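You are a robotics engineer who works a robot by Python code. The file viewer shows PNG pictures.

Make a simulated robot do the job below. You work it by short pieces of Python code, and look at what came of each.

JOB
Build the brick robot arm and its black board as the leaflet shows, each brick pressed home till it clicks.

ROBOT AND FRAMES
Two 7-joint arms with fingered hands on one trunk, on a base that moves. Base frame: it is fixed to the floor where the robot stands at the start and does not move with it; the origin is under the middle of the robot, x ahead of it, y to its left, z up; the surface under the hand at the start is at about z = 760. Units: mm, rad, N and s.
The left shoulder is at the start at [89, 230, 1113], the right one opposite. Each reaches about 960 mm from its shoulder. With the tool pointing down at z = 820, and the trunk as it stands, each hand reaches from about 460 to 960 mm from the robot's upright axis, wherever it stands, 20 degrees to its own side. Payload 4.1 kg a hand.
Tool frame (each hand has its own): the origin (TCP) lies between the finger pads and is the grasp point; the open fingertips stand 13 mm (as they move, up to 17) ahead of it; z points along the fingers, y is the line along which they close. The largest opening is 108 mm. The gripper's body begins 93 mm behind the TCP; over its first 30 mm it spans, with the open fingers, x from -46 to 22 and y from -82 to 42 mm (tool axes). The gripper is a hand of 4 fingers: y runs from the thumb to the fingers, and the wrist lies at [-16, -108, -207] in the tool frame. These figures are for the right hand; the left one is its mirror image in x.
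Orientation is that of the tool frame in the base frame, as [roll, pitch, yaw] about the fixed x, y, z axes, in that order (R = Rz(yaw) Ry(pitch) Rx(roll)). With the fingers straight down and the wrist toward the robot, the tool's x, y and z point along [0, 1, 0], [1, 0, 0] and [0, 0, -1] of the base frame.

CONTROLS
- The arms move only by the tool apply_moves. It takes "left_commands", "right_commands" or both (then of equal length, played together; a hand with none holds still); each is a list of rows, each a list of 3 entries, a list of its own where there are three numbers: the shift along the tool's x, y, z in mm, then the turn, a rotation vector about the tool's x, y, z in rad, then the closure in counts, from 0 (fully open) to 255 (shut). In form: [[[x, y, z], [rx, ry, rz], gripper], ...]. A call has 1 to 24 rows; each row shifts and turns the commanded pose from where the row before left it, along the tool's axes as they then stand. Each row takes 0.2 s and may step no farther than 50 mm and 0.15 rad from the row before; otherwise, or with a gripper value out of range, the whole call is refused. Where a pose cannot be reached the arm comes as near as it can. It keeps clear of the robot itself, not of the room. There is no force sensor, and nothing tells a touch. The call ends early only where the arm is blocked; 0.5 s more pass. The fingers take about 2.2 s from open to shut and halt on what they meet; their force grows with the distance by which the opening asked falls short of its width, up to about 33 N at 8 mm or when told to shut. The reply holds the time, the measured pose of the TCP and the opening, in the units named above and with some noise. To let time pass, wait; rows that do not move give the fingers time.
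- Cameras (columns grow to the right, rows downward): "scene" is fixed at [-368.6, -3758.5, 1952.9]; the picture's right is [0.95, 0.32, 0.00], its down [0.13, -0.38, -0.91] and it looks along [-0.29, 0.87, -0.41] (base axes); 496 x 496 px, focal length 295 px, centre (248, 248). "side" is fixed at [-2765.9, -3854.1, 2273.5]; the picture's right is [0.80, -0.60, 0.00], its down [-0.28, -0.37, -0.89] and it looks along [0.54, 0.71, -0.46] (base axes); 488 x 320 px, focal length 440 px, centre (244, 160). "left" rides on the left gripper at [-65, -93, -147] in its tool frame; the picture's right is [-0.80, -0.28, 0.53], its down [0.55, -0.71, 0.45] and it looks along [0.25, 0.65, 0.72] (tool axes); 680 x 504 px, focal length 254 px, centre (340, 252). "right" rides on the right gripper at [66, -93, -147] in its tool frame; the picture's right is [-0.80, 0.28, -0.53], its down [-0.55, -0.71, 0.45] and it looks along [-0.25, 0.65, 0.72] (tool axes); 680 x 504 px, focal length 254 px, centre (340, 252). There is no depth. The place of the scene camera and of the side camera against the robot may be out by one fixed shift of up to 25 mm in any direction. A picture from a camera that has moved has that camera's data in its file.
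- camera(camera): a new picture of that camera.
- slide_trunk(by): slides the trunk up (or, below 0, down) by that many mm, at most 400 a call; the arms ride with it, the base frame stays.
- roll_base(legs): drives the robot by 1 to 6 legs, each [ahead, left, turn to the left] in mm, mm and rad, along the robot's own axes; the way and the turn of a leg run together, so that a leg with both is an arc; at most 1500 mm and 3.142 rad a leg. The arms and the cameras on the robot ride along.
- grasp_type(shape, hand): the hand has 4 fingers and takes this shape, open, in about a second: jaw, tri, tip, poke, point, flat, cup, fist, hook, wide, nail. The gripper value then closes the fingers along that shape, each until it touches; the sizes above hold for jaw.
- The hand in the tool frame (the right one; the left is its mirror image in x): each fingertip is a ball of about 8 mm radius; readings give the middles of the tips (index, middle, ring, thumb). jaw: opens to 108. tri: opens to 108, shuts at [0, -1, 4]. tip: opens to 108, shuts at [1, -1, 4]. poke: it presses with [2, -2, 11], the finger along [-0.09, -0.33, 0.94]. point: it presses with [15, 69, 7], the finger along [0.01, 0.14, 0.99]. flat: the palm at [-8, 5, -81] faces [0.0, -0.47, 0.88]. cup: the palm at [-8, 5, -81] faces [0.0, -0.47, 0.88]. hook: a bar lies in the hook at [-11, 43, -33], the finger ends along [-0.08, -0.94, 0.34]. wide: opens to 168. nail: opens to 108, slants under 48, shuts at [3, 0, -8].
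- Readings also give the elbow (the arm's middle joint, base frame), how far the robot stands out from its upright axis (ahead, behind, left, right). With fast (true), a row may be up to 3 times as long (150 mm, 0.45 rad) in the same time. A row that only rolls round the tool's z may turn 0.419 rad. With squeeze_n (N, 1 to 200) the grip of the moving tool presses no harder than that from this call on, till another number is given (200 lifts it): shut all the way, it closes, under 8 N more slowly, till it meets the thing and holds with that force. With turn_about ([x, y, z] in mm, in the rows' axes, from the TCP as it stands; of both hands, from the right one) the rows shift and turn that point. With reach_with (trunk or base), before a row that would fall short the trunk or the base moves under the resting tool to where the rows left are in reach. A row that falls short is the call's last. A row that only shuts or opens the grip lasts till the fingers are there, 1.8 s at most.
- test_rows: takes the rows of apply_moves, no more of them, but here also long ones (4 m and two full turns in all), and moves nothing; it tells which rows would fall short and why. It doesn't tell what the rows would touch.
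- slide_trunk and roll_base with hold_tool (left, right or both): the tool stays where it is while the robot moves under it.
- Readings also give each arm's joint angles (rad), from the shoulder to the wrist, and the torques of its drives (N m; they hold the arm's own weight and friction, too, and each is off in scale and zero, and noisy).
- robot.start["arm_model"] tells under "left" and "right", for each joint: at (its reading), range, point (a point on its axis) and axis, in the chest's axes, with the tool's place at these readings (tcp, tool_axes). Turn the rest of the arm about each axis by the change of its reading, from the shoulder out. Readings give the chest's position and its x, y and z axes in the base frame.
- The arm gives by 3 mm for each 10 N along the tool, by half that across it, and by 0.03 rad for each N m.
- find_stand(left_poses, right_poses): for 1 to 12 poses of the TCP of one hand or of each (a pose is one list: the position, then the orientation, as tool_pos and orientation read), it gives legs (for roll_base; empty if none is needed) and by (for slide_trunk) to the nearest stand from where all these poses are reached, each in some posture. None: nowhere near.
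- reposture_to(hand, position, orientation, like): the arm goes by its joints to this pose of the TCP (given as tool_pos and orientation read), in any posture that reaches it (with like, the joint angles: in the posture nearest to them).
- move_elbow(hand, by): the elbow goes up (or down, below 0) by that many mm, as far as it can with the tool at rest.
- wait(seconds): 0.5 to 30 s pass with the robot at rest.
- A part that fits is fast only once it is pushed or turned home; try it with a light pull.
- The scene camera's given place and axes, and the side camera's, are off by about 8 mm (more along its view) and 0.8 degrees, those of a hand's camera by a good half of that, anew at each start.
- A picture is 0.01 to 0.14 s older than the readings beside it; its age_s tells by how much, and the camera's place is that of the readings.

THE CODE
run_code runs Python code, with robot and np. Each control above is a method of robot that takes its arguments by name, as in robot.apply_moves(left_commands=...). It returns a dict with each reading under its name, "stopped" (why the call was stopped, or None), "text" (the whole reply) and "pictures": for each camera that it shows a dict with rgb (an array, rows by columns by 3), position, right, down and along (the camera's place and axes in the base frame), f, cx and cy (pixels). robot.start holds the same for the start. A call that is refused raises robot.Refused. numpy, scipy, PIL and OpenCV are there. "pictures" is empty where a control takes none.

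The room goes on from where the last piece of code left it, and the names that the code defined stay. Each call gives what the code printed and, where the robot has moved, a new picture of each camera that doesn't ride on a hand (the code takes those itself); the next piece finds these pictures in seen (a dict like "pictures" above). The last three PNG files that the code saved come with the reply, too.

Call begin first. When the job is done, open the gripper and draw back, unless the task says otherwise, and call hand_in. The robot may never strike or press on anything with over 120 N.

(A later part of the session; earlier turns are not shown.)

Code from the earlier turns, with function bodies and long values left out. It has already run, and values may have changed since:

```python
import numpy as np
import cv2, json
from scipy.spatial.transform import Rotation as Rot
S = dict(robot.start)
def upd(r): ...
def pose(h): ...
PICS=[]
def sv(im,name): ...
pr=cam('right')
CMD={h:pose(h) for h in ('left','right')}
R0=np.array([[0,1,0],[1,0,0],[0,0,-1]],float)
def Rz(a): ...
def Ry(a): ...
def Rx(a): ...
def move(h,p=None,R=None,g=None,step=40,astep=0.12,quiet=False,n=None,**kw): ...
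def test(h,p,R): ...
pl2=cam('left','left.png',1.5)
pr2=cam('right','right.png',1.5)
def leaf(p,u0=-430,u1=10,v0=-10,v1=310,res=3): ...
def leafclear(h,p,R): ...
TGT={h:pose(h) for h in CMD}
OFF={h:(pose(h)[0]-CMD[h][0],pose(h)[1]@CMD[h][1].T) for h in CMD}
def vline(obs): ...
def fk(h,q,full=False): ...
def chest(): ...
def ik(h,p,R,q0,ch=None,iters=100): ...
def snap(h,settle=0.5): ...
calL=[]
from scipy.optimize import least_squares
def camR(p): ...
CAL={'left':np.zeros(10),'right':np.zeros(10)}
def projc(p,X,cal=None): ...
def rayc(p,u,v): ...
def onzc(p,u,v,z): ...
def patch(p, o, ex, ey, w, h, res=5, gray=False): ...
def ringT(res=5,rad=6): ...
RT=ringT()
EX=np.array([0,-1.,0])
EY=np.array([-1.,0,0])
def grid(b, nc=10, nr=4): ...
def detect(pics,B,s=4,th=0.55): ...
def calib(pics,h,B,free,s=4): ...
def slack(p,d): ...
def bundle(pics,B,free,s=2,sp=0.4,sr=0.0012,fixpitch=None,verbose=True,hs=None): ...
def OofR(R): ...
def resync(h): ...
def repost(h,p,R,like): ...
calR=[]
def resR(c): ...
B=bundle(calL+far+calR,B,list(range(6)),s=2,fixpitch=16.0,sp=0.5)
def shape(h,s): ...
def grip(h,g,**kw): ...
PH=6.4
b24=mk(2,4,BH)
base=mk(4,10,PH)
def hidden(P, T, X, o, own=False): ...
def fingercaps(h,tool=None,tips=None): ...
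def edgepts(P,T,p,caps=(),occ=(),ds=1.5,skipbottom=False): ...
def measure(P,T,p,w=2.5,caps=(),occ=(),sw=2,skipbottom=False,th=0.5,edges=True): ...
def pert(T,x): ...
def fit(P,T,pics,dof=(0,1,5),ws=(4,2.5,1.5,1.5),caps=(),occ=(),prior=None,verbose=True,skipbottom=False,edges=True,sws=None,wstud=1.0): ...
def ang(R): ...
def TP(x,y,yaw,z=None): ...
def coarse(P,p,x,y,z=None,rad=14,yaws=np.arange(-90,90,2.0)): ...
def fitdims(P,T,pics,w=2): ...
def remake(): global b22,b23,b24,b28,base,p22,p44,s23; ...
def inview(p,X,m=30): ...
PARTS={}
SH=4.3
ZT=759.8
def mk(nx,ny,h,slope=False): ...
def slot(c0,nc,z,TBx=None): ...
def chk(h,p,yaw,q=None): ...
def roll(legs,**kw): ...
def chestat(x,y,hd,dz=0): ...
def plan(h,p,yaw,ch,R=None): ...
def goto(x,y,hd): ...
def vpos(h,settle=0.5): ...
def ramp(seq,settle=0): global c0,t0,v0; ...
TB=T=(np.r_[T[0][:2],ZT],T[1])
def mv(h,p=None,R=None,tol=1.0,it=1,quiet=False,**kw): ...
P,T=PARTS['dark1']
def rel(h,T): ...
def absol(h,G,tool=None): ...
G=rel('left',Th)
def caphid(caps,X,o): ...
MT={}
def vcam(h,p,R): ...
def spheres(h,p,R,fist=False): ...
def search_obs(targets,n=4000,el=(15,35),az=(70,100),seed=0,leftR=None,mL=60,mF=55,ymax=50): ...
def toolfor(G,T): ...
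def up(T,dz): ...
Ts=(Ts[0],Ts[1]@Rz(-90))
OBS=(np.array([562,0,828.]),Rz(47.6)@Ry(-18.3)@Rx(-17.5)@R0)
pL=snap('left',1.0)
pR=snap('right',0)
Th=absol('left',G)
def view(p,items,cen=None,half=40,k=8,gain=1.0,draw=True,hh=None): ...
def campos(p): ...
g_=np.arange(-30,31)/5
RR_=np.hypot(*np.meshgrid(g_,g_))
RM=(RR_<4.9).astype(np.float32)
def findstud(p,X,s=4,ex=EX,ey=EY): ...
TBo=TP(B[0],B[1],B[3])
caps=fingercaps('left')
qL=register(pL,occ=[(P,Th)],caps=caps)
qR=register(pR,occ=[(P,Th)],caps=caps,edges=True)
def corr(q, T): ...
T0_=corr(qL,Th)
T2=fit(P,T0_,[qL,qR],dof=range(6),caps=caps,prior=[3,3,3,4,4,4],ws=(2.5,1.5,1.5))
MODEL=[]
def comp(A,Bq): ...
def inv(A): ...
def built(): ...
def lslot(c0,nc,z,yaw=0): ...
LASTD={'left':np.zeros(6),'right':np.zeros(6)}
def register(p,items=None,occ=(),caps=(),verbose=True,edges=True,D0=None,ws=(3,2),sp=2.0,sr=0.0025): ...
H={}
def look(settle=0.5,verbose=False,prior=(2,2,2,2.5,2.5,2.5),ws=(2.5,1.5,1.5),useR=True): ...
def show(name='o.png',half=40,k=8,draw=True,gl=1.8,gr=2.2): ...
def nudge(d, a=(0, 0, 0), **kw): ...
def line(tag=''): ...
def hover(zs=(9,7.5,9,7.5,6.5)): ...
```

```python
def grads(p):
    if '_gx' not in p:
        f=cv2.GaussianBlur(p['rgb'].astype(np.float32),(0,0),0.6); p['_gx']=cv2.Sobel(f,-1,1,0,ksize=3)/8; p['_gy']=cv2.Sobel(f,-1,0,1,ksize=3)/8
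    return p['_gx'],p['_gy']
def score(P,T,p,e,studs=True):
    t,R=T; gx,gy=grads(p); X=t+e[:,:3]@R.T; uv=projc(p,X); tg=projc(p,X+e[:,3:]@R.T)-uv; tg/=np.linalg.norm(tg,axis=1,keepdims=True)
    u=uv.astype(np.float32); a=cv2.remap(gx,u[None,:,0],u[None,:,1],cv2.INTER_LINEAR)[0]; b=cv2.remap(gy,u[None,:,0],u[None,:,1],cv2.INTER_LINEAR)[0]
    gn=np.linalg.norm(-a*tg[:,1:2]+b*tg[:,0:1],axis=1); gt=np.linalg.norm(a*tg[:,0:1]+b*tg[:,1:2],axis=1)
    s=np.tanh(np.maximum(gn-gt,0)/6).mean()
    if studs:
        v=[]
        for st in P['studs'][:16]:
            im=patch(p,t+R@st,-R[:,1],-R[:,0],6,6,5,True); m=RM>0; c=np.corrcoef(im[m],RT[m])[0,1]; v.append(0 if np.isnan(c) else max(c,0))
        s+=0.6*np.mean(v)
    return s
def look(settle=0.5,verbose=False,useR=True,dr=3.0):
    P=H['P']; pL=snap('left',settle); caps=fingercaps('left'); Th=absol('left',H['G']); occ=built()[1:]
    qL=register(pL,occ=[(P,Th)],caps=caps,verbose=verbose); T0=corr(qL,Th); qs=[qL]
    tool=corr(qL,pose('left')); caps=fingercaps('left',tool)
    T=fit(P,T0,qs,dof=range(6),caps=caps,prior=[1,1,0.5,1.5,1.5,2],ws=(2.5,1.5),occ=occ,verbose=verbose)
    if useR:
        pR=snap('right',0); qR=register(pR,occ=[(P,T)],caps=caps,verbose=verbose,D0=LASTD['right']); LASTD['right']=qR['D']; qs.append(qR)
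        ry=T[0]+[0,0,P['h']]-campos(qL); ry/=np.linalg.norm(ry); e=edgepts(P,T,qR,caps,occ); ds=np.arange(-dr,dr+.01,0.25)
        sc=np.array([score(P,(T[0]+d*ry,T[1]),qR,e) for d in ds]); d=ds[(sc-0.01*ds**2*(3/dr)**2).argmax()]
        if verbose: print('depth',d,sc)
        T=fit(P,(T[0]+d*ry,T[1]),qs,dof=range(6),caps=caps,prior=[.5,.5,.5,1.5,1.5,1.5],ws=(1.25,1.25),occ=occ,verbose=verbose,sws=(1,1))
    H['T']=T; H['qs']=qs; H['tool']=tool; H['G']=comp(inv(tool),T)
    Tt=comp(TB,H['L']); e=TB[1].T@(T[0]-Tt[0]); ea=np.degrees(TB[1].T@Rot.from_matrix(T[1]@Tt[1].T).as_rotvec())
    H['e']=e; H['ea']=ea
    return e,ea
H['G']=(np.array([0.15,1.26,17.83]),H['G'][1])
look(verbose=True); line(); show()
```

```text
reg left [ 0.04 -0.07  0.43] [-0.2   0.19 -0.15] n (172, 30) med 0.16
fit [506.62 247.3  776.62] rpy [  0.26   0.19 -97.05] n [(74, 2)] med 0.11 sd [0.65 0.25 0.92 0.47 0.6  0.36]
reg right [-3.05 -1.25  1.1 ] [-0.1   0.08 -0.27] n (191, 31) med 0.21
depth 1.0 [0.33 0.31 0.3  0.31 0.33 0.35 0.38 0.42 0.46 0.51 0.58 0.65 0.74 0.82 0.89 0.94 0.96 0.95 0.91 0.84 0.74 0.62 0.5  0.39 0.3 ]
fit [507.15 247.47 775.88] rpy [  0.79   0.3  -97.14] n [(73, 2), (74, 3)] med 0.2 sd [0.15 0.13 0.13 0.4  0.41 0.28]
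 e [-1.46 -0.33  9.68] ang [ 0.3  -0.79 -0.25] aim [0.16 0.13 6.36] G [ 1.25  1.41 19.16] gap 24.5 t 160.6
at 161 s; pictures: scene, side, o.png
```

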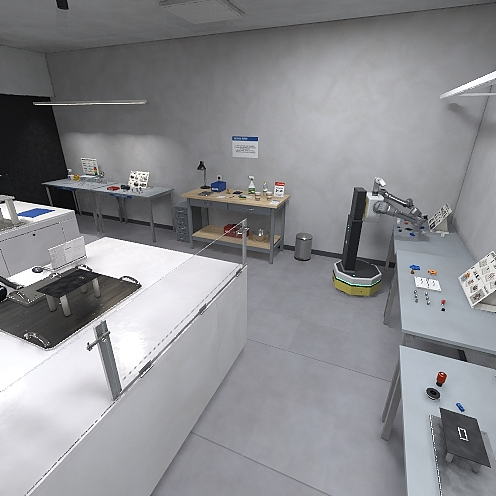

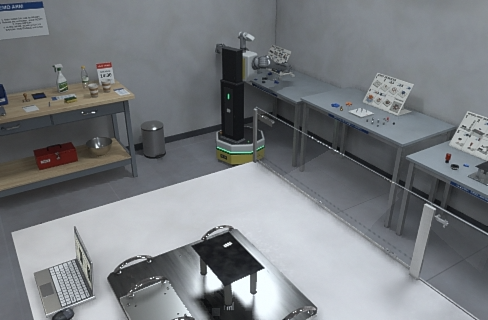

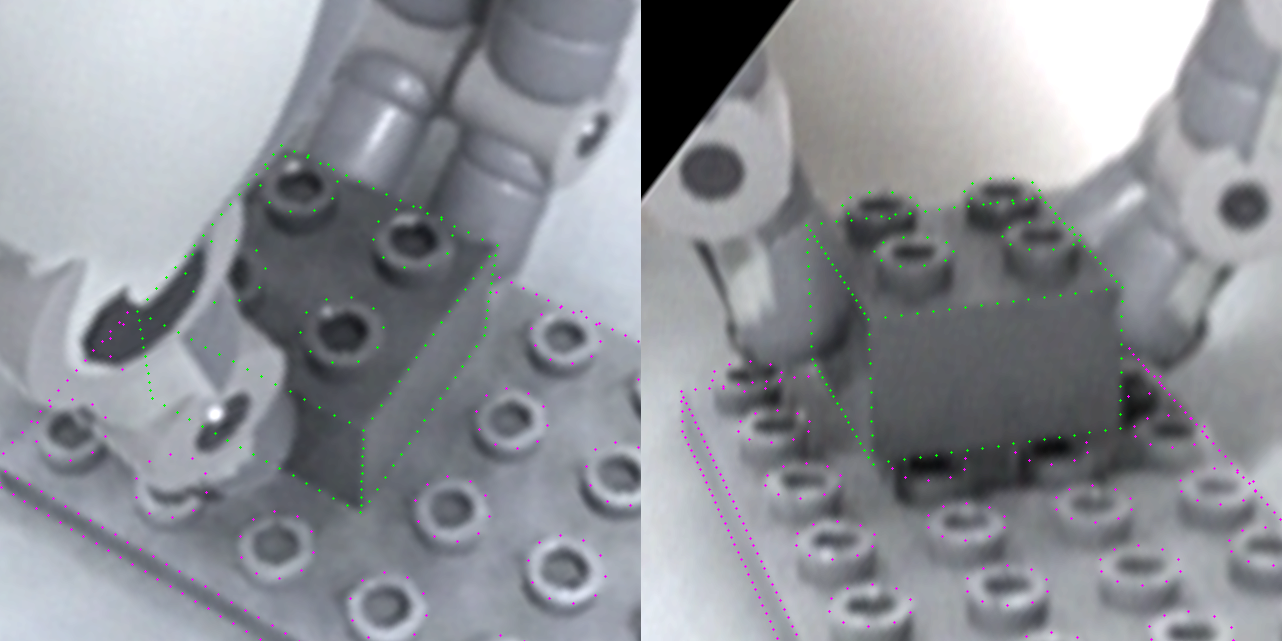

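```python
Ls=[q for q in PICS if q['cam']=='left' and 'tool' in q][-9:]
for q in Ls:
    d=q['tool'][1].T@(q['position']-q['tool'][0])-MT['left'][0]; a=np.degrees(Rot.from_matrix(q['tool'][1].T@camR(q)@MT['left'][1].T).as_rotvec())
    Rt_=camR(q)@MT['left'][1].T; tl=(q['position']-Rt_@MT['left'][0],Rt_); Tq=comp(tl,H['G'])
    out=[]
    for s in P['studs']:
        X=Tq[0]+Tq[1]@s; Y,sc=findstud(q,X,2,-Tq[1][:,1],-Tq[1][:,0]); out+=list(projc(q,Y)) if sc>0.5 else [0,0]
    print(q['id'],d,a,np.array(out),q['tips'][3])
```

```text
77 [ 1.41 -0.44 -0.36] [ 0.03 -0.05  0.09] [  0.     0.   324.84 295.24 349.23 302.21 342.71 283.75] [  0.6 -18.7   1.6]
78 [-0.76 -0.39 -1.03] [-0.05 -0.12  0.04] [  0.     0.   324.54 296.49 349.64 302.91 342.32 284.51] [  0.9 -19.7   3.4]
80 [-0.86 -0.38 -1.03] [-0.06 -0.11  0.04] [  0.     0.   324.55 296.45 349.66 302.96 342.36 284.43] [  0.9 -19.7   3.4]
82 [-0.49 -1.48  1.06] [-0.11  0.01  0.07] [  0.     0.   324.49 296.73 349.73 303.11 342.34 284.62] [  0.9 -19.7   3.4]
84 [-0.09  0.   -1.33] [-0.08 -0.03 -0.02] [  0.     0.   324.47 296.71 349.7  303.13 342.33 284.62] [  0.9 -19.7   3.4]
86 [-0.31 -0.45 -0.42] [0.03 0.   0.03] [  0.     0.   324.46 296.7  349.75 303.13 342.36 284.63] [  0.9 -19.7   3.4]
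88 [-0.35 -0.06  0.39] [ 0.01  0.05 -0.02] [  0.     0.   324.49 296.73 349.71 303.14 342.35 284.63] [  0.9 -19.7   3.4]
90 [-0.35 -0.06  0.39] [ 0.02  0.05 -0.01] [  0.     0.   324.47 296.74 349.73 303.14 342.37 284.63] [  0.9 -19.7   3.4]
92 [-0.35 -0.06  0.39] [ 0.02  0.05 -0.01] [  0.     0.   324.47 296.75 349.75 303.13 342.36 284.62] [  0.9 -19.7   3.4]
at 161 s; pictures: none, as the robot has not moved
```

```python
def camtool(q):
    if '_R' not in q: q['_R']=camR(q)
    Rt_=q['_R']@MT[q['cam']][1].T; return (q['position']-Rt_@MT[q['cam']][0],Rt_)
def look(settle=0.5,verbose=False,useR=True,dr=3.0):
    P=H['P']; pL=snap('left',settle); caps=fingercaps('left',camtool(pL)); Th=comp(camtool(pL),H['G']); occ=built()[1:]
    qL=register(pL,occ=[(P,Th)],caps=caps,verbose=verbose); tool=camtool(qL); T0=comp(tool,H['G']); qs=[qL]
    caps=fingercaps('left',tool)
    T=fit(P,T0,qs,dof=range(6),caps=caps,prior=[1,1,0.3,1.5,1.5,2],ws=(2.5,1.5),occ=occ,verbose=verbose)
    if useR:
        pR=snap('right',0); qR=register(pR,occ=[(P,T)],caps=caps,verbose=verbose,D0=LASTD['right']); LASTD['right']=qR['D']; qs.append(qR)
        ry=T[0]+[0,0,P['h']]-campos(qL); ry/=np.linalg.norm(ry); e=edgepts(P,T,qR,caps,occ); ds=np.arange(-dr,dr+.01,0.25)
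        sc=np.array([score(P,(T[0]+d*ry,T[1]),qR,e) for d in ds]); d=ds[(sc-0.01*ds**2*(3/dr)**2).argmax()]; H['sc']=sc.max()
        if verbose: print('depth',d,sc)
        T=fit(P,(T[0]+d*ry,T[1]),qs,dof=range(6),caps=caps,prior=[.5,.5,.5,1.5,1.5,1.5],ws=(1.25,1.25),occ=occ,verbose=verbose,sws=(1,1))
    H['T']=T; H['qs']=qs; H['tool']=tool; H['G']=comp(inv(tool),T)
    Tt=comp(TB,H['L']); e=TB[1].T@(T[0]-Tt[0]); ea=np.degrees(TB[1].T@Rot.from_matrix(T[1]@Tt[1].T).as_rotvec())
    H['e']=e; H['ea']=ea
    return e,ea
def line(tag=''):
    print(tag,'e',H['e'],'ang',H['ea'],'aim',H.get('aim'),'G',H['G'][0],'sc',round(float(H.get('sc',0)),2),'gap',S['left_finger_gap'],'t',S['time_s'])
H['G']=comp(inv(camtool(H['qs'][0])),H['T'])
hover(); show()
```

```text
start e [-1.46 -0.28  9.72] ang [ 0.4  -0.76 -0.21] aim [-1.46 -0.28  9.72] G [ 1.5   1.6  18.92] sc 0.97 gap 24.5 t 161.1
 e [-0.68 -0.3   9.13] ang [-0.48  0.5   0.29] aim [-0.34 -0.15  9.06] G [ 1.27  1.17 18.7 ] sc 0.92 gap 24.5 t 162.3
 e [0.55 0.11 7.67] ang [-0.41  0.6  -0.02] aim [0.18 0.04 7.56] G [ 1.31  1.3  18.6 ] sc 0.87 gap 24.5 t 163.5
 e [0.16 0.09 9.31] ang [ 0.42 -0.07 -0.02] aim [0.04 0.02 9.08] G [ 1.42  1.49 18.72] sc 0.91 gap 24.5 t 164.8
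 e [-0.57 -0.01  7.31] ang [ 0.29  0.13 -0.15] aim [-0.11 -0.    7.46] G [ 1.38  1.54 18.75] sc 0.94 gap 24.5 t 166.0
 e [-0.34 -0.03  5.77] ang [ 0.46 -0.06  0.06] aim [-0.06 -0.01  6.38] G [ 1.48  1.53 18.94] sc 0.96 gap 24.5 t 167.2
at 167 s; pictures: scene, side, o.png
```

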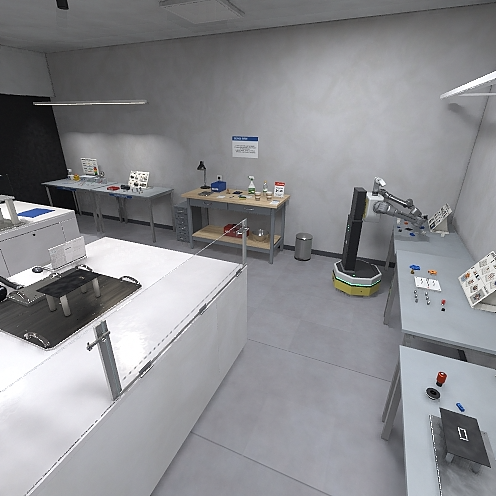

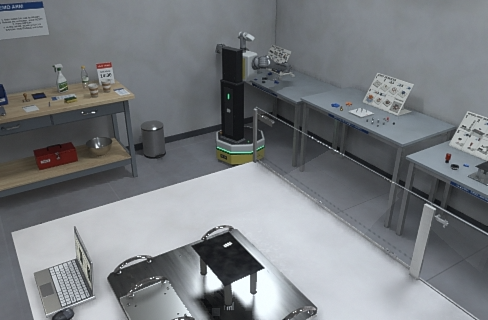

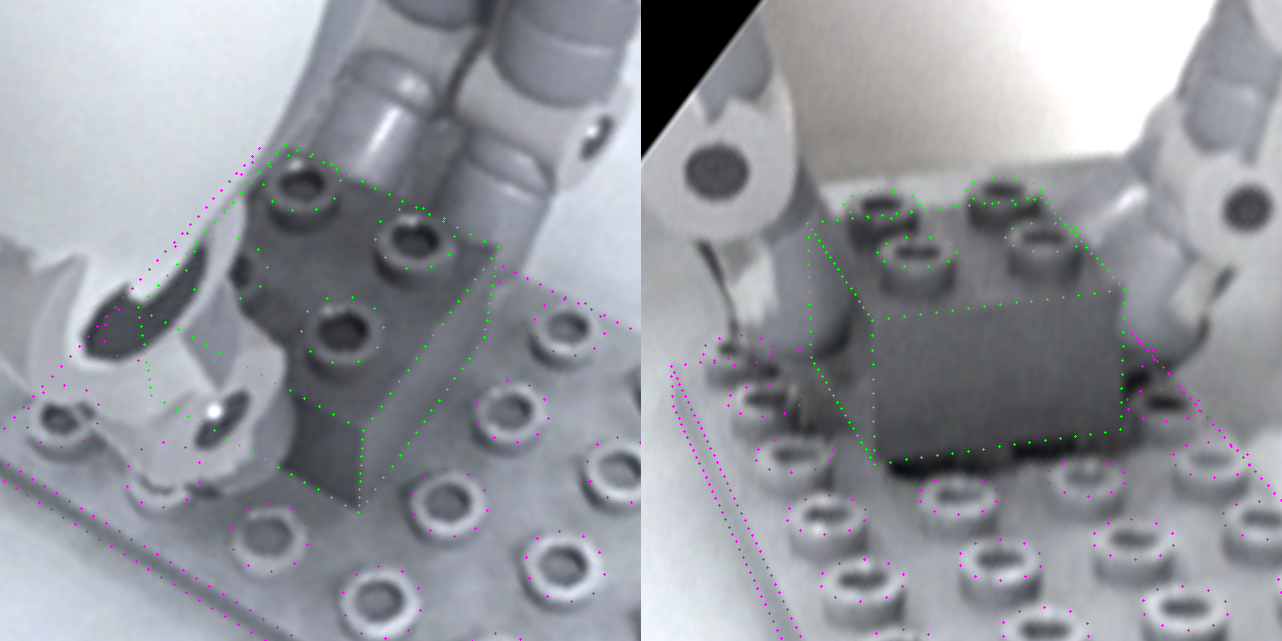

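```python
def force(h='left'):
    c,Rc=chest(); pp_,RR,pts,axs=fk(h,S[h+'_joint angles'],True); J=np.cross(axs,pp_-pts)/1000
    dt=np.array(S[h+'_joint torques'])-TQ0[h]
    return -Rc@np.linalg.lstsq(J,dt,rcond=None)[0]
TQ0={}
def tare(h='left'): TQ0[h]=np.array(S[h+'_joint torques'])
def lower(z,dxy=(0,0),a=(0,0,0)):
    nudge([dxy[0],dxy[1],z-H['aim'][2]],a); H['aim']=np.array([H['aim'][0]+dxy[0],H['aim'][1]+dxy[1],z]); look(); line(); print('     F',force())
tare()
lower(3.5); lower(1.5); lower(-0.5); show()
```

```text
e [0.24 0.35 3.24] ang [ 0.4  -0.18 -0.14] aim [-0.06 -0.01  3.5 ] G [ 1.45  1.31 18.86] sc 0.98 gap 24.8 t 168.4
     F [-2.03 -0.62  2.49]
 e [0.25 0.43 2.97] ang [ 0.74 -0.28  0.02] aim [-0.06 -0.01  1.5 ] G [ 1.57  1.32 18.74] sc 0.98 gap 24.9 t 169.7
     F [-0.77 -0.35  3.4 ]
 e [0.25 0.36 2.86] ang [ 0.47 -0.23 -0.17] aim [-0.06 -0.01 -0.5 ] G [ 1.37  1.13 18.59] sc 0.97 gap 24.8 t 170.9
     F [-2.03 -1.42  5.1 ]
at 171 s; pictures: scene, side, o.png
```

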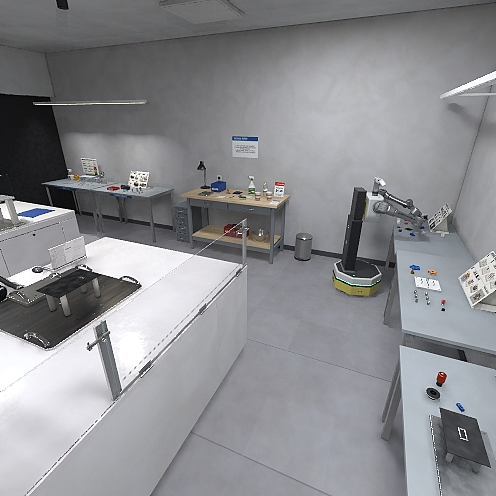

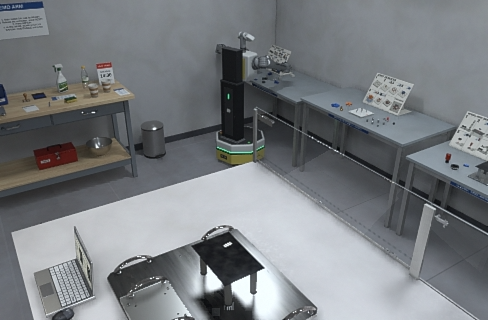

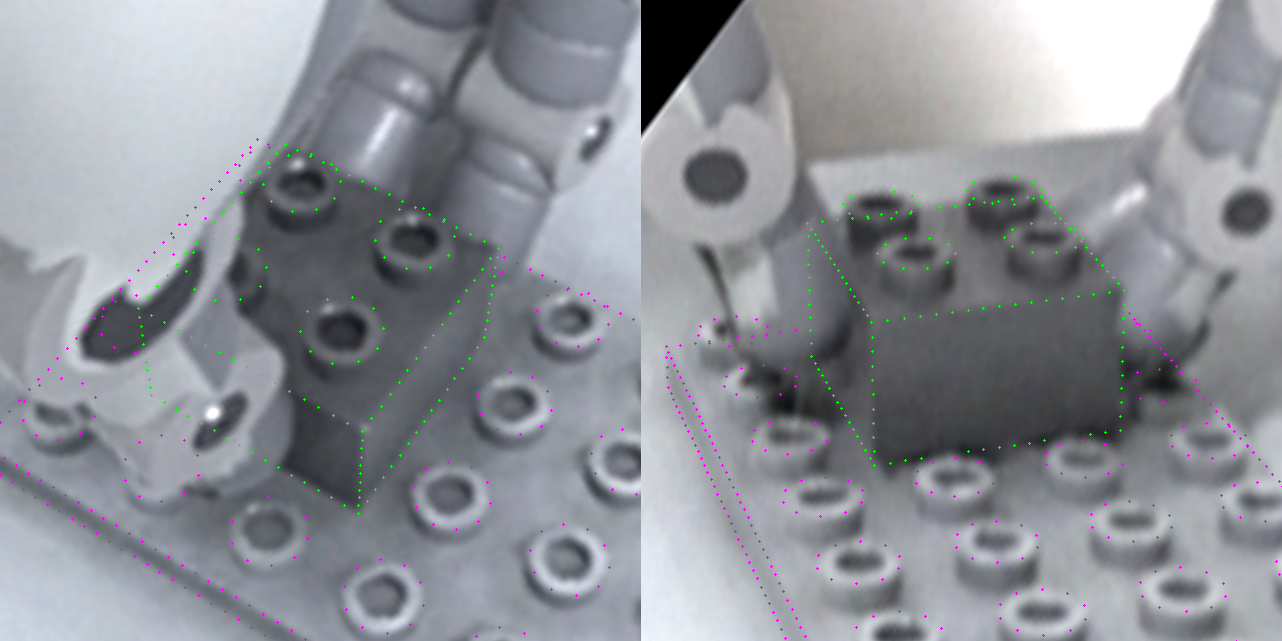

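```python
for z in (-3,-5.5,-8,-11):
    lower(z)
    if H['e'][2]<0.6: break
show()
```

```text
e [0.41 0.4  2.56] ang [ 1.23 -0.79 -0.84] aim [-0.06 -0.01 -3.  ] G [ 1.2   1.26 18.35] sc 1.02 gap 24.8 t 172.1
     F [-0.72  0.15  8.57]
 e [ 0.2   0.31 -0.05] ang [-0.07  0.17 -0.81] aim [-0.06 -0.01 -5.5 ] G [ 0.79  0.78 17.87] sc 0.98 gap 24.9 t 173.3
     F [-2.86 -0.25  9.32]
at 173 s; pictures: scene, side, o.png
```

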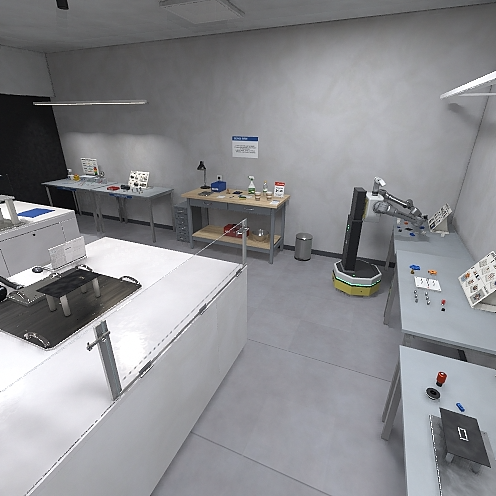

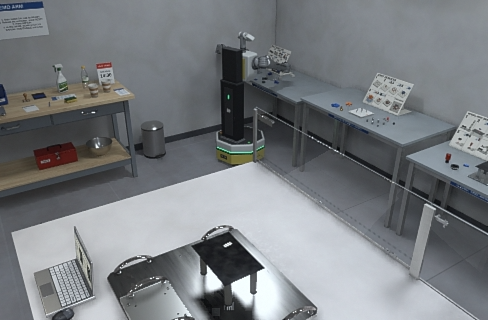

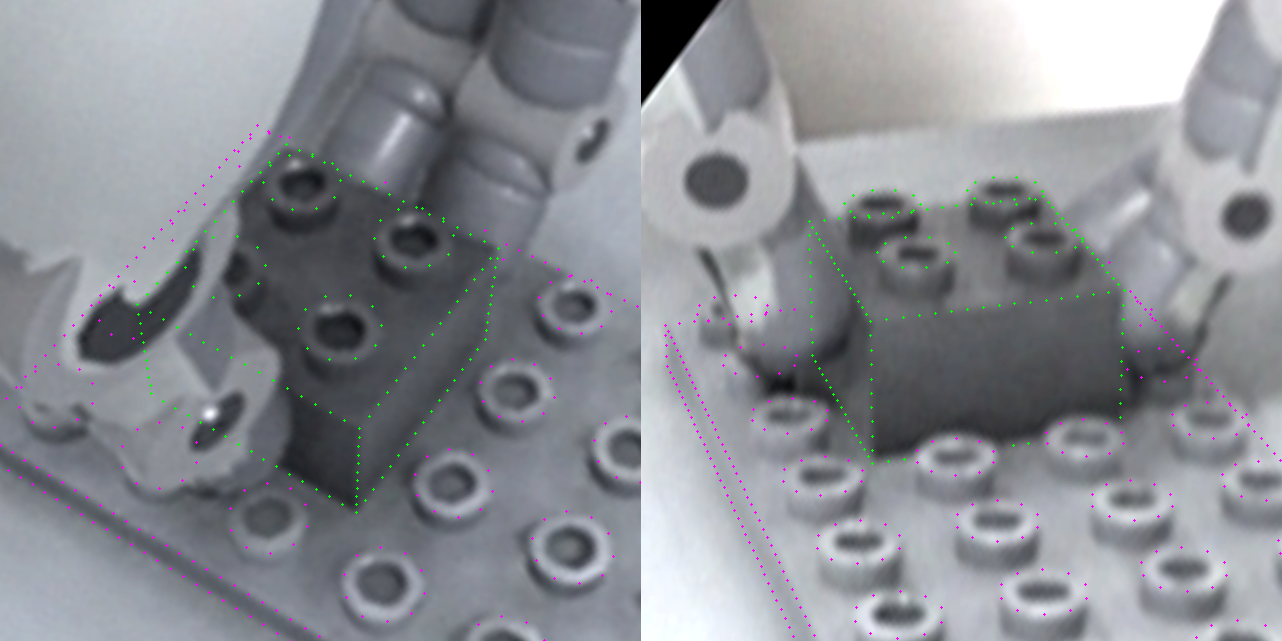

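```python
lower(-9); lower(-3); lower(0.5); lower(2.5)
print([ (q['D'][:3],np.degrees(q['D'][3:])) for q in H['qs']]); show()
```

```text
e [ 0.23  0.3  -0.04] ang [-0.17  0.03 -0.91] aim [-0.06 -0.01 -9.  ] G [ 0.84  0.76 17.57] sc 1.01 gap 25.4 t 174.5
     F [-3.12  1.43 15.27]
 e [ 0.22  0.37 -0.07] ang [-0.28  0.18 -0.61] aim [-0.06 -0.01 -3.  ] G [ 0.83  1.01 18.34] sc 0.98 gap 24.9 t 175.7
     F [-0.67  0.18  4.14]
 e [ 0.2   0.32 -0.04] ang [-0.33  0.05 -0.44] aim [-0.06 -0.01  0.5 ] G [ 1.39  0.96 18.49] sc 0.97 gap 24.9 t 177.1
     F [-2.01 -0.33  0.37]
 e [0.25 0.31 0.04] ang [-0.39 -0.06 -0.61] aim [-0.06 -0.01  2.5 ] G [ 1.58  0.99 18.3 ] sc 0.96 gap 25.5 t 178.3
     F [-1.52 -0.69  0.2 ]
[(array([1.92, 2.52, 0.08]), array([-0.91,  0.76, -0.48])), (array([-3.04,  1.04,  2.17]), array([-0.82,  0.37, -0.47]))]
at 178 s; pictures: scene, side, o.png
```

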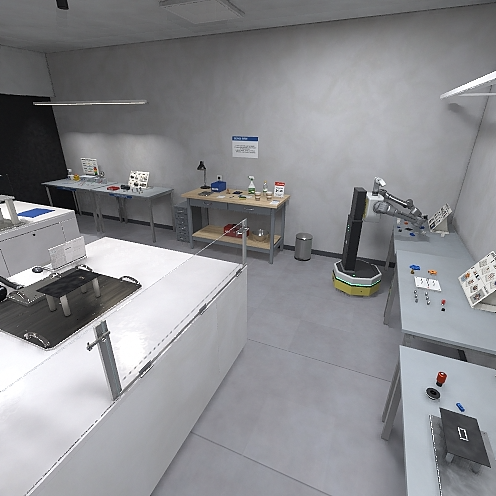

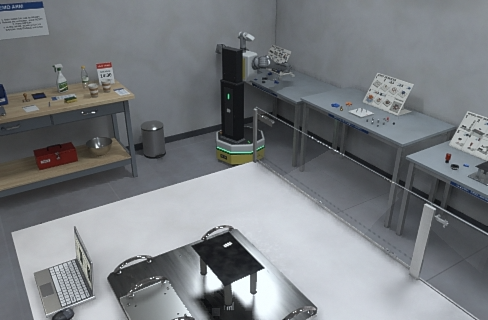

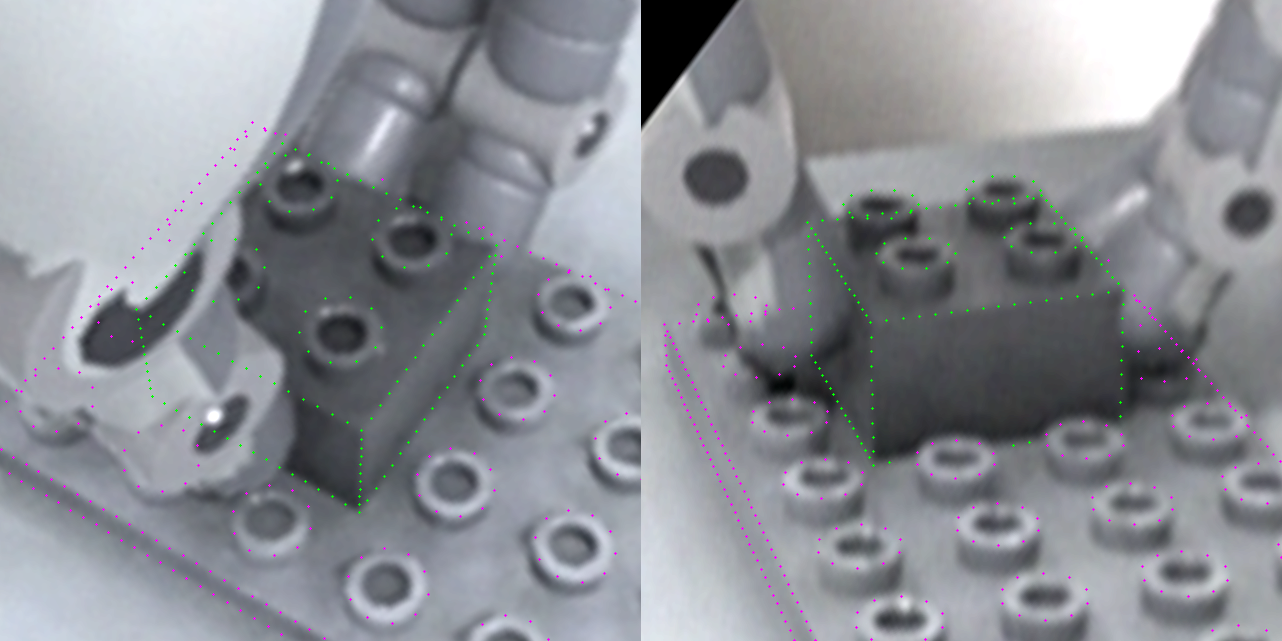

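```python
def refit_base(p,verbose=True,caps=(),occ=()):
    # update the plate's planar pose from an (unregistered) picture
    global TB
    q=register(p,verbose=False,sp=5,sr=0.02,ws=(4,3,2),caps=caps,occ=occ); D=q['D']; dR=Rot.from_rotvec(D[3:]).as_matrix()
    t=p['position']+dR.T@(TB[0]-q['position']); R=dR.T@TB[1]
    if verbose: print('plate',t,ang(R),'n',q['n'],'med',round(q['med'],2))
    TB=(np.r_[t[:2],ZT],Rz(ang(R)[2]))
def release(name,g=135,zup=60):
    lower(-1.5); grip('left',g); upd(robot.wait(seconds=0.5)); MODEL.append((name,H['P'],H['L']))
    move('left',CMD['left'][0]+[0,0,zup],step=15,quiet=True); TGT['left']=(CMD['left'][0]+OFF['left'][0],OFF['left'][1]@CMD['left'][1])
    p=snap('left'); refit_base(p,caps=fingercaps('left')); return p
def check(p=None,half=70,k=5,hh=None):
    p=p or snap('left'); caps=fingercaps('left'); qL=register(p,caps=caps,verbose=False); pR=snap('right',0)
    qR=register(pR,caps=caps,D0=LASTD['right'],verbose=False,ws=(4,3,2)); LASTD['right']=qR['D']; it=built()
    for i,(n,Pk,Tk) in enumerate(MODEL):
        if i<len(MODEL)-2: continue
        T0=comp(TB,Tk); T=fit(Pk,T0,[qL,qR],dof=range(6),caps=caps,occ=[x for j,x in enumerate(it) if j!=i+1 and j>0],ws=(2,1.5),prior=[1,1,2,2,2,2],verbose=False,skipbottom=True)
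        print(n,TB[1].T@(T[0]-T0[0]),np.degrees(Rot.from_matrix(T[1]@T0[1].T).as_rotvec()))
    cen=TB[0]+[0,0,10+0.5*max(Tk[0][2] for n,Pk,Tk in MODEL)]
    sv(np.hstack([view(q,it[::-1],cen=cen,half=half,k=k,gain=g,draw=False,hh=hh) for q,g in((qL,1.5),(qR,2))]),'chk.png')
p=release('dark1'); check(p,half=90,k=4,hh=60)
```

```text
e [ 0.37  0.35 -0.21] ang [-0.37 -0.17 -0.54] aim [-0.06 -0.01 -1.5 ] G [ 1.25  0.96 18.25] sc 0.91 gap 25.5 t 179.5
     F [-3.2  -1.02  4.37]
plate [503.27 200.05 758.73] [ 0.46 -0.29 -7.14] n (309, 34) med 0.15
dark1 [ 0.17  0.19 -0.01] [ 0.07 -0.42 -0.33]
at 183 s; pictures: scene, side, chk.png
```

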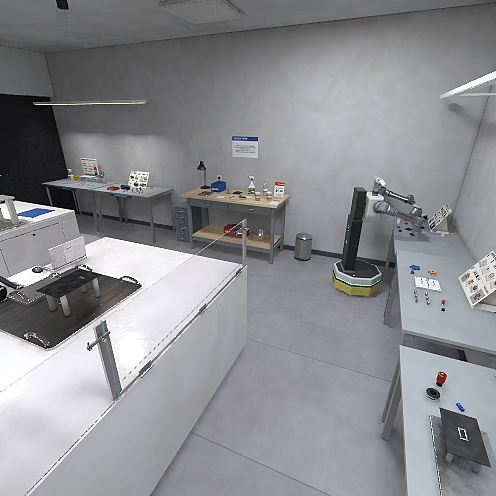

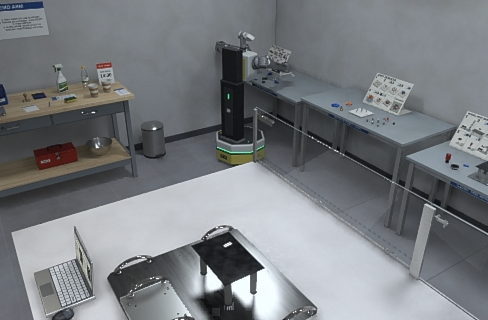

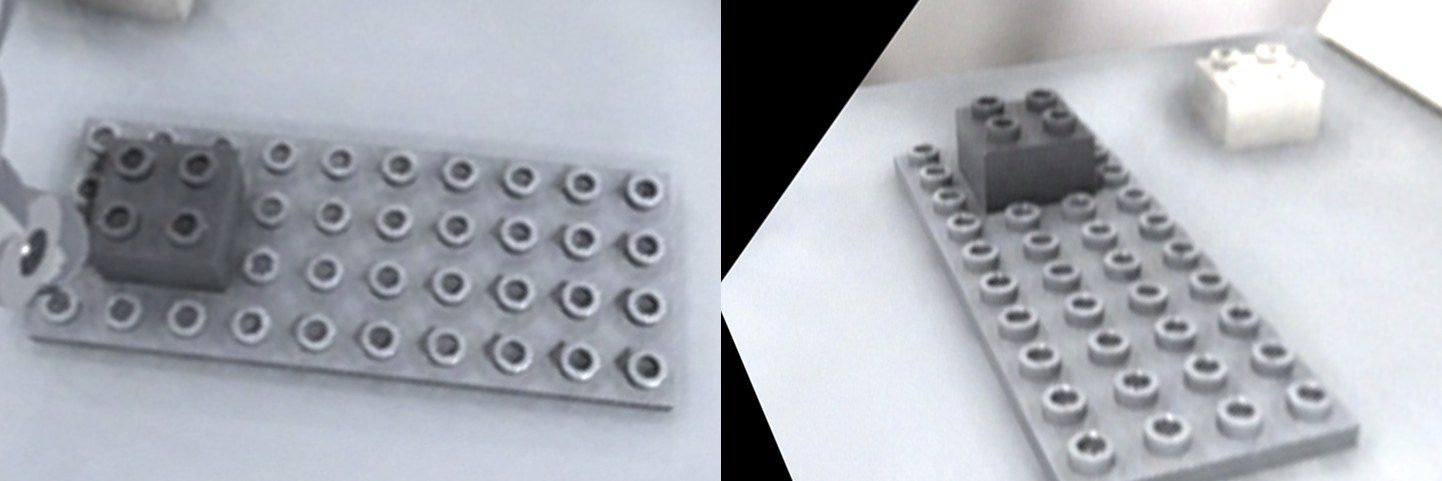

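```python
def parkR():
    mv('right',[520,-80,900],OBS[1],quiet=True); mv('right',[500,-600,930],Rz(5)@R0)
def obsR(o=None):
    o=o or OBS
    mv('right',[520,-80,max(900,o[0][2])],o[1],quiet=True); mv('right',*o)
parkR()
r=test('left',[600,-200,870],Rz(-15)@R0)
mv('left',[500,-50,880],Rz(-15)@R0); mv('left',[600,-210,870],Rz(-15)@R0); print(S['left_joint angles'])
p=snap('left'); T,sc=coarse(b24,p,720,-198,yaws=np.arange(-30,5,1.5)); print(T[0],ang(T[1]),sc); T=fit(b24,T,[p]); PARTS['white24']=(b24,T)
sv(view(p,[(b24,T)],half=60,k=5),'o.png'); sv(cv2.resize(p['rgb'],None,fx=1.5,fy=1.5,interpolation=cv2.INTER_CUBIC),'left.png')
r=test('left',T[0]+[0,0,18],T[1]@R0)
```

```text
right at [ 502.4 -598.7  929.6] e [ 2.4  1.3 -0.4] [ 0.31 -0.29  0.11] gap 0.4 el [132.7, -845.6, 1197.7] t 188.3
every row is in reach
left fingertips at the last pose, as now bent (base frame): [[629.0, -218.0, 867.0], [635.0, -200.0, 867.0], [599.0, -172.0, 931.0], [568.0, -188.0, 869.0]]
left at [500.1 -51.  880.4] e [ 0.1 -1.   0.4] [ 0.29 -0.04 -0.06] gap 52.9 el [182.4, 262.4, 1078.3] t 191.0
left at [ 598.1 -212.   867.7] e [-1.9 -2.  -2.3] [-0.    0.21  0.  ] gap 52.9 el [286.6, 108.0, 1065.0] t 192.6
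[1.389, 0.483, -1.299, 1.613, 0.904, -1.147, 1.049]
[ 720.8 -197.6  759.8] [  0.    0.  -13.5] 0.17136433720588684
fit [ 719.05 -195.1   759.8 ] rpy [  0.     0.   -12.63] n [(163, 0)] med 0.82 sd [0.23 0.21 0.   0.   0.   0.69]
every row is in reach
left fingertips at the last pose, as now bent (base frame): [[749.0, -212.0, 774.0], [754.0, -194.0, 774.0], [717.0, -167.0, 838.0], [686.0, -185.0, 776.0]]
at 193 s; pictures: scene, side, o.png, left.png
```

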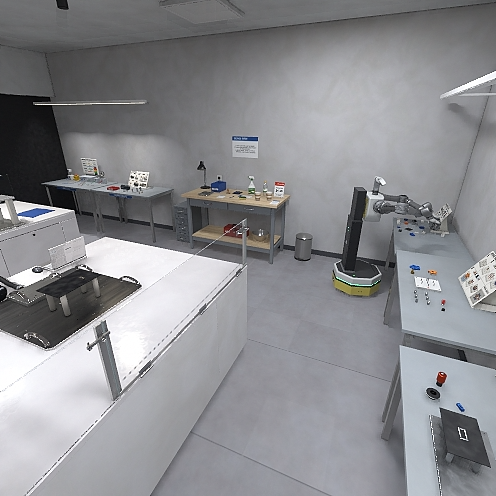

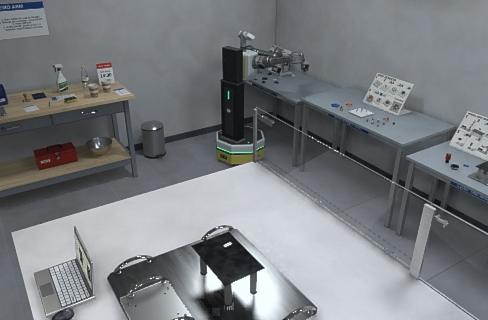

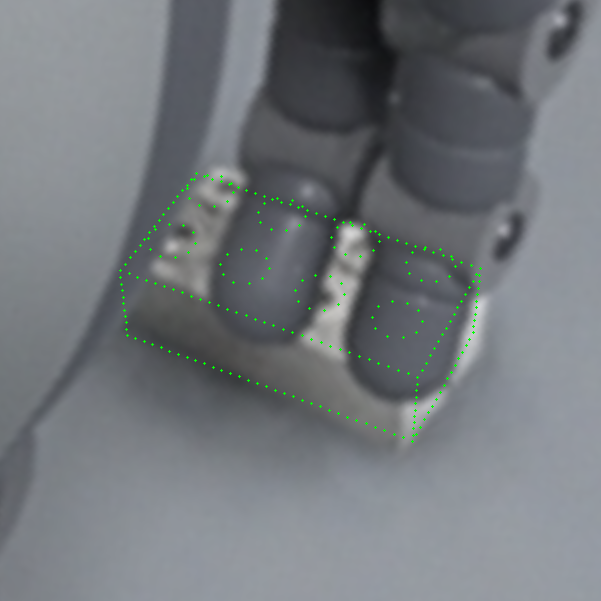

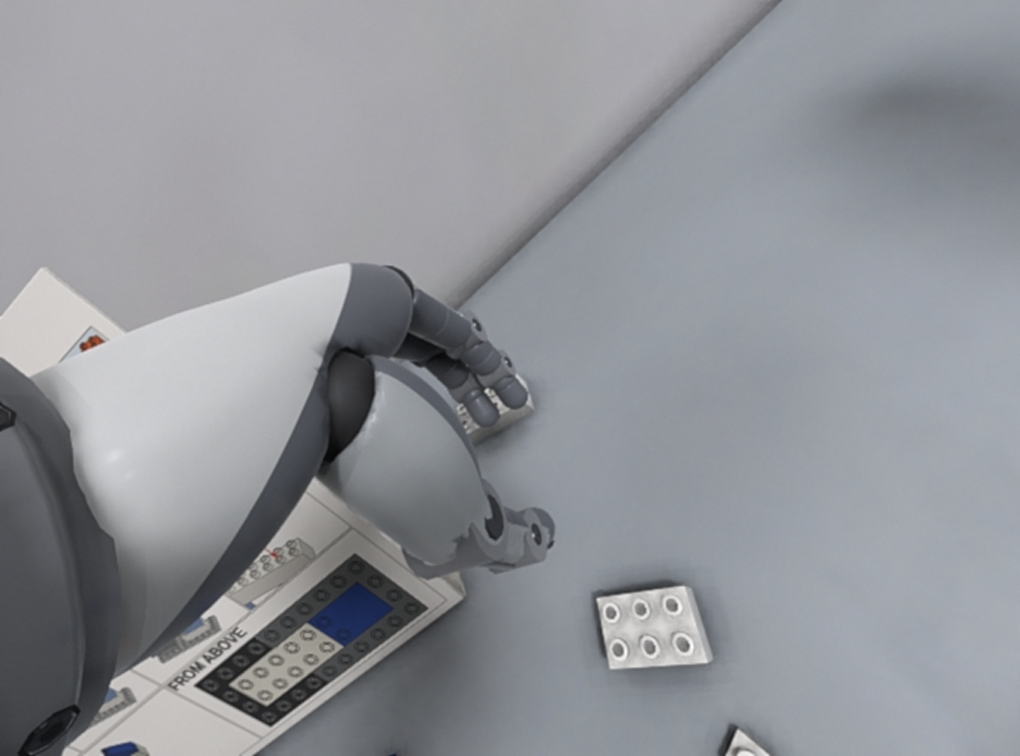

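```python
def tric(obs):
    A=np.zeros((3,3)); b=np.zeros(3)
    for p_,u,v in obs:
        d=rayc(p_,u,v); M=np.eye(3)-np.outer(d,d); A+=M; b+=M@campos(p_)
    X=np.linalg.solve(A,b); return X,[round(float(np.linalg.norm(projc(p_,X)-[u,v])),1) for p_,u,v in obs]
print(tric([(p,43/1.5,268/1.5),(pl2,634/1.5,64/1.5),(pr,331,173),(pr2,440/1.5,73/1.5)]))
print(tric([(p,466/1.5,593/1.5),(pl2,715/1.5,249/1.5),(pr,211,323),(pr2,302/1.5,291/1.5)]))
mv('left',[660,-215,840],Rz(-15)@R0,step=25); mv('left',[712,-200,825],Rz(-15)@R0,step=15)
p=snap('left'); T,sc=coarse(b24,p,720,-198,yaws=np.arange(-30,5,1.5)); print(T[0],ang(T[1]),sc); T=fit(b24,T,[p],caps=fingercaps('left')); PARTS['white24']=(b24,T)
sv(view(p,[(b24,T)],half=60,k=5),'o.png'); sv(cv2.resize(p['rgb'],None,fx=1.5,fy=1.5,interpolation=cv2.INTER_CUBIC),'left.png'); print(S['left_joint angles'])
```

```text
(array([ 762.84, -114.66, 1023.78]), [0.4, 1.1, 2.8, 1.3])
(array([616.67, -96.95, 763.33]), [1.3, 0.6, 2.3, 0.9])
left at [ 660.6 -212.8  841.6] e [0.6 2.2 1.6] [-0.08  0.35 -0.11] gap 52.9 el [301.4, 60.4, 1049.8] t 194.2
left at [ 713.2 -201.8  823.2] e [ 1.2 -1.8 -1.8] [ 0.08  0.07 -0.11] gap 52.9 el [310.3, 9.9, 1045.4] t 195.5
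[ 718.8 -196.8  759.8] [  0.    0.  -19.5] 0.6732001304626465
fit [ 718.76 -196.68  759.8 ] rpy [  0.    0.  -19.7] n [(130, 5)] med 0.26 sd [0.07 0.06 0.   0.   0.   0.23]
[1.433, 0.234, -1.295, 0.963, 1.07, -0.923, 0.667]
at 196 s; pictures: scene, side, o.png, left.png
```

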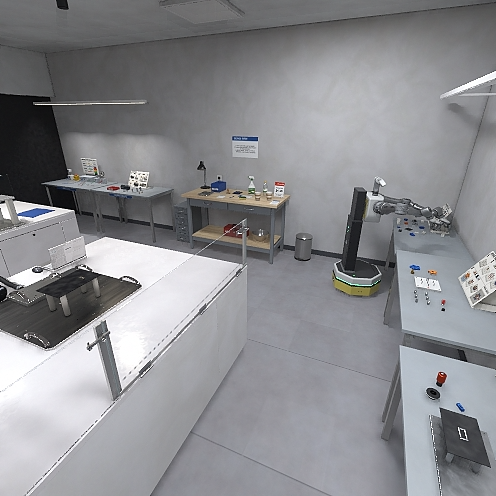

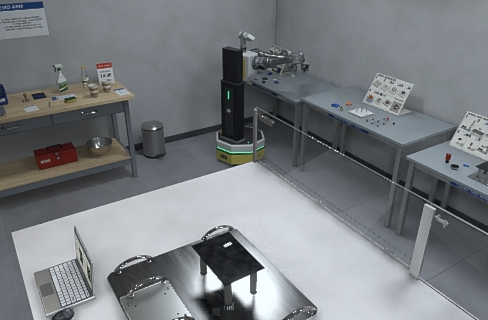

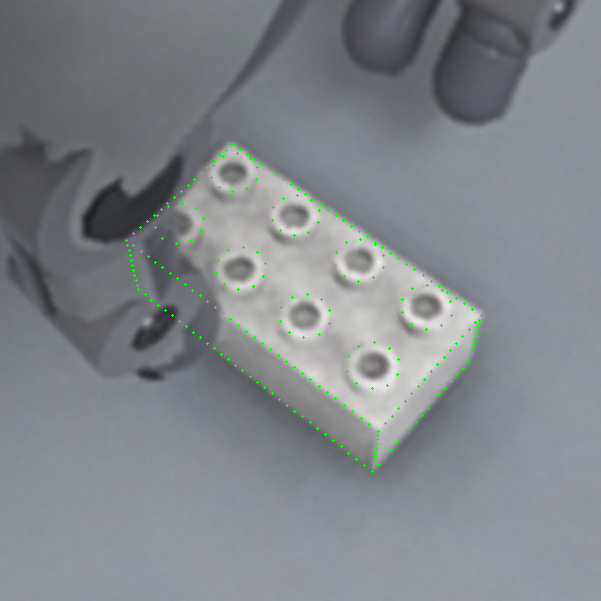

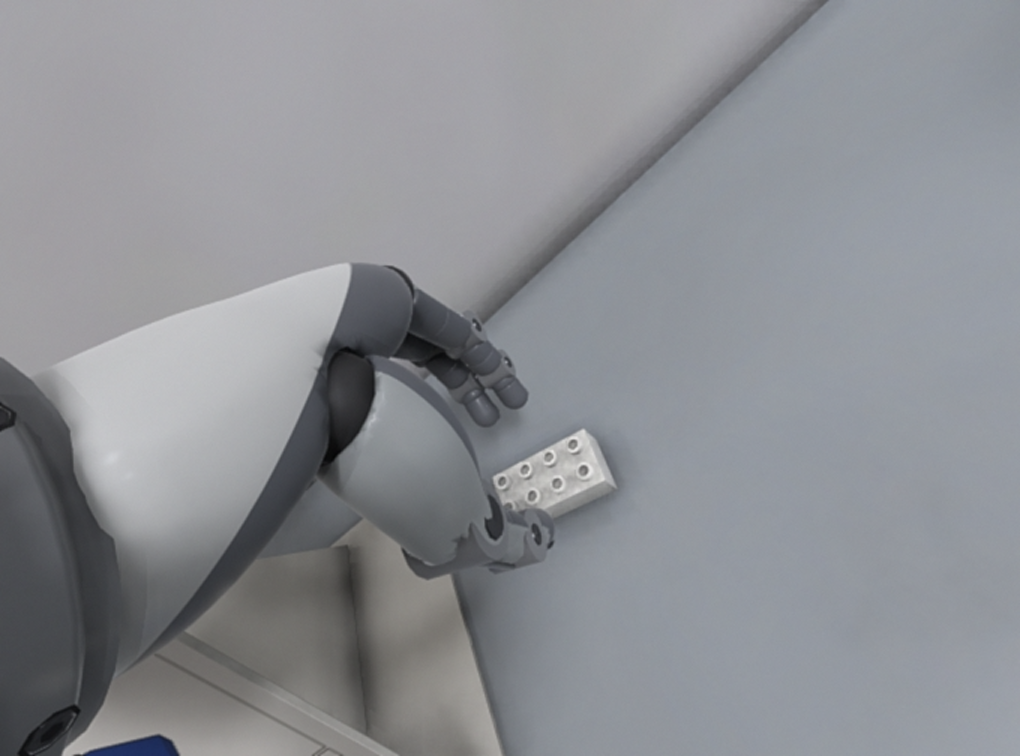

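```python
def avgtool(p):
    a=camtool(p); b=p['tool']; return a,b
def grasp(P,T,gyaw,zg=19.0,xo=0.7,yo=0.8,gpre=168,lift=45,tilt=np.eye(3),verbose=True,squeeze=None):
    # gyaw: tool yaw relative to the part's own yaw
    def goal(T):
        Rg=Rz(ang(T[1])[2]+gyaw)@tilt@R0; return T[0]+[0,0,zg]-Rg@[xo,yo,0],Rg
    pg,Rg=goal(T); mv('left',pg+[0,0,22],Rg,step=15,quiet=True); upd(robot.wait(seconds=0.5))
    mv('left',pg+[0,0,1],Rg,step=8,quiet=True)
    for i in range(5):
        p=snap('left'); ct=camtool(p); T=fit(P,T,[p],caps=fingercaps('left',ct),ws=(2.5,1.5),verbose=False); pg,Rg=goal(T)
        cur=ct[0].copy(); cur[2]=0.5*(ct[0][2]+p['tool'][0][2]); e=cur-pg; ea=Rot.from_matrix(ct[1]@Rg.T).as_rotvec()
        print('pre-grasp err',e,np.degrees(ea))
        if np.linalg.norm(e[:2])<1.3 and abs(e[2])<0.7 and np.linalg.norm(ea)<0.015: break
        d=-e*0.8
        if np.linalg.norm(d)<1.1: d*=1.1/np.linalg.norm(d)
        move('left',CMD['left'][0]+d,Rot.from_rotvec(-0.7*ea).as_matrix()@CMD['left'][1],quiet=True)
    G=comp(inv((cur,ct[1])),T)
    kw={} if squeeze is None else dict(squeeze_n=squeeze)
    grip('left',gpre); grip('left',255,**kw); upd(robot.wait(seconds=0.5)); print('gap',S['left_finger_gap'],S['left_fingertips'])
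    move('left',CMD['left'][0]+[0,0,lift],step=10,quiet=True); TGT['left']=(CMD['left'][0]+OFF['left'][0],OFF['left'][1]@CMD['left'][1])
    H.clear(); H.update(P=P,G=G); inhand(); return G
def inhand(show=True):
    P=H['P']; p=snap('left'); ct=camtool(p)
    Th=fit(P,comp(ct,H['G']),[p],dof=range(6),caps=fingercaps('left',ct),prior=[3,3,0.5,3,3,4],ws=(4,2.5,1.5))
    H['G']=comp(inv(ct),Th); print('G',H['G'][0],ang(R0@H['G'][1]),'gap',S['left_finger_gap'],S['left_fingertips'])
    if show: sv(view(p,[(P,Th)],half=max(40,int(P['b']+15)),k=6,gain=1.3),'o.png')
grasp(b24,T,0)
```

```text
pre-grasp err [ 0.57 -0.83  0.78] [-0.1  -0.15 -0.49]
pre-grasp err [-0.75  0.78  0.42] [-0.09 -0.18  0.17]
gap 23.6 [[-9.2, 20.1, 3.2], [8.9, 21.7, 3.7], [27.6, -7.4, -66.6], [0.9, -20.1, 1.8]]
fit [ 717.86 -196.4   806.58] rpy [ -0.16  -0.25 -20.82] n [(105, 4)] med 0.23 sd [0.48 0.12 0.77 0.42 0.42 0.27]
G [ 0.28  0.41 18.81] [-0.18 -0.17 -1.36] gap 23.9 [[-9.2, 20.1, 3.2], [8.9, 21.7, 3.7], [26.3, -3.8, -71.7], [0.9, -20.1, 1.8]]
at 206 s; pictures: scene, side, o.png
```

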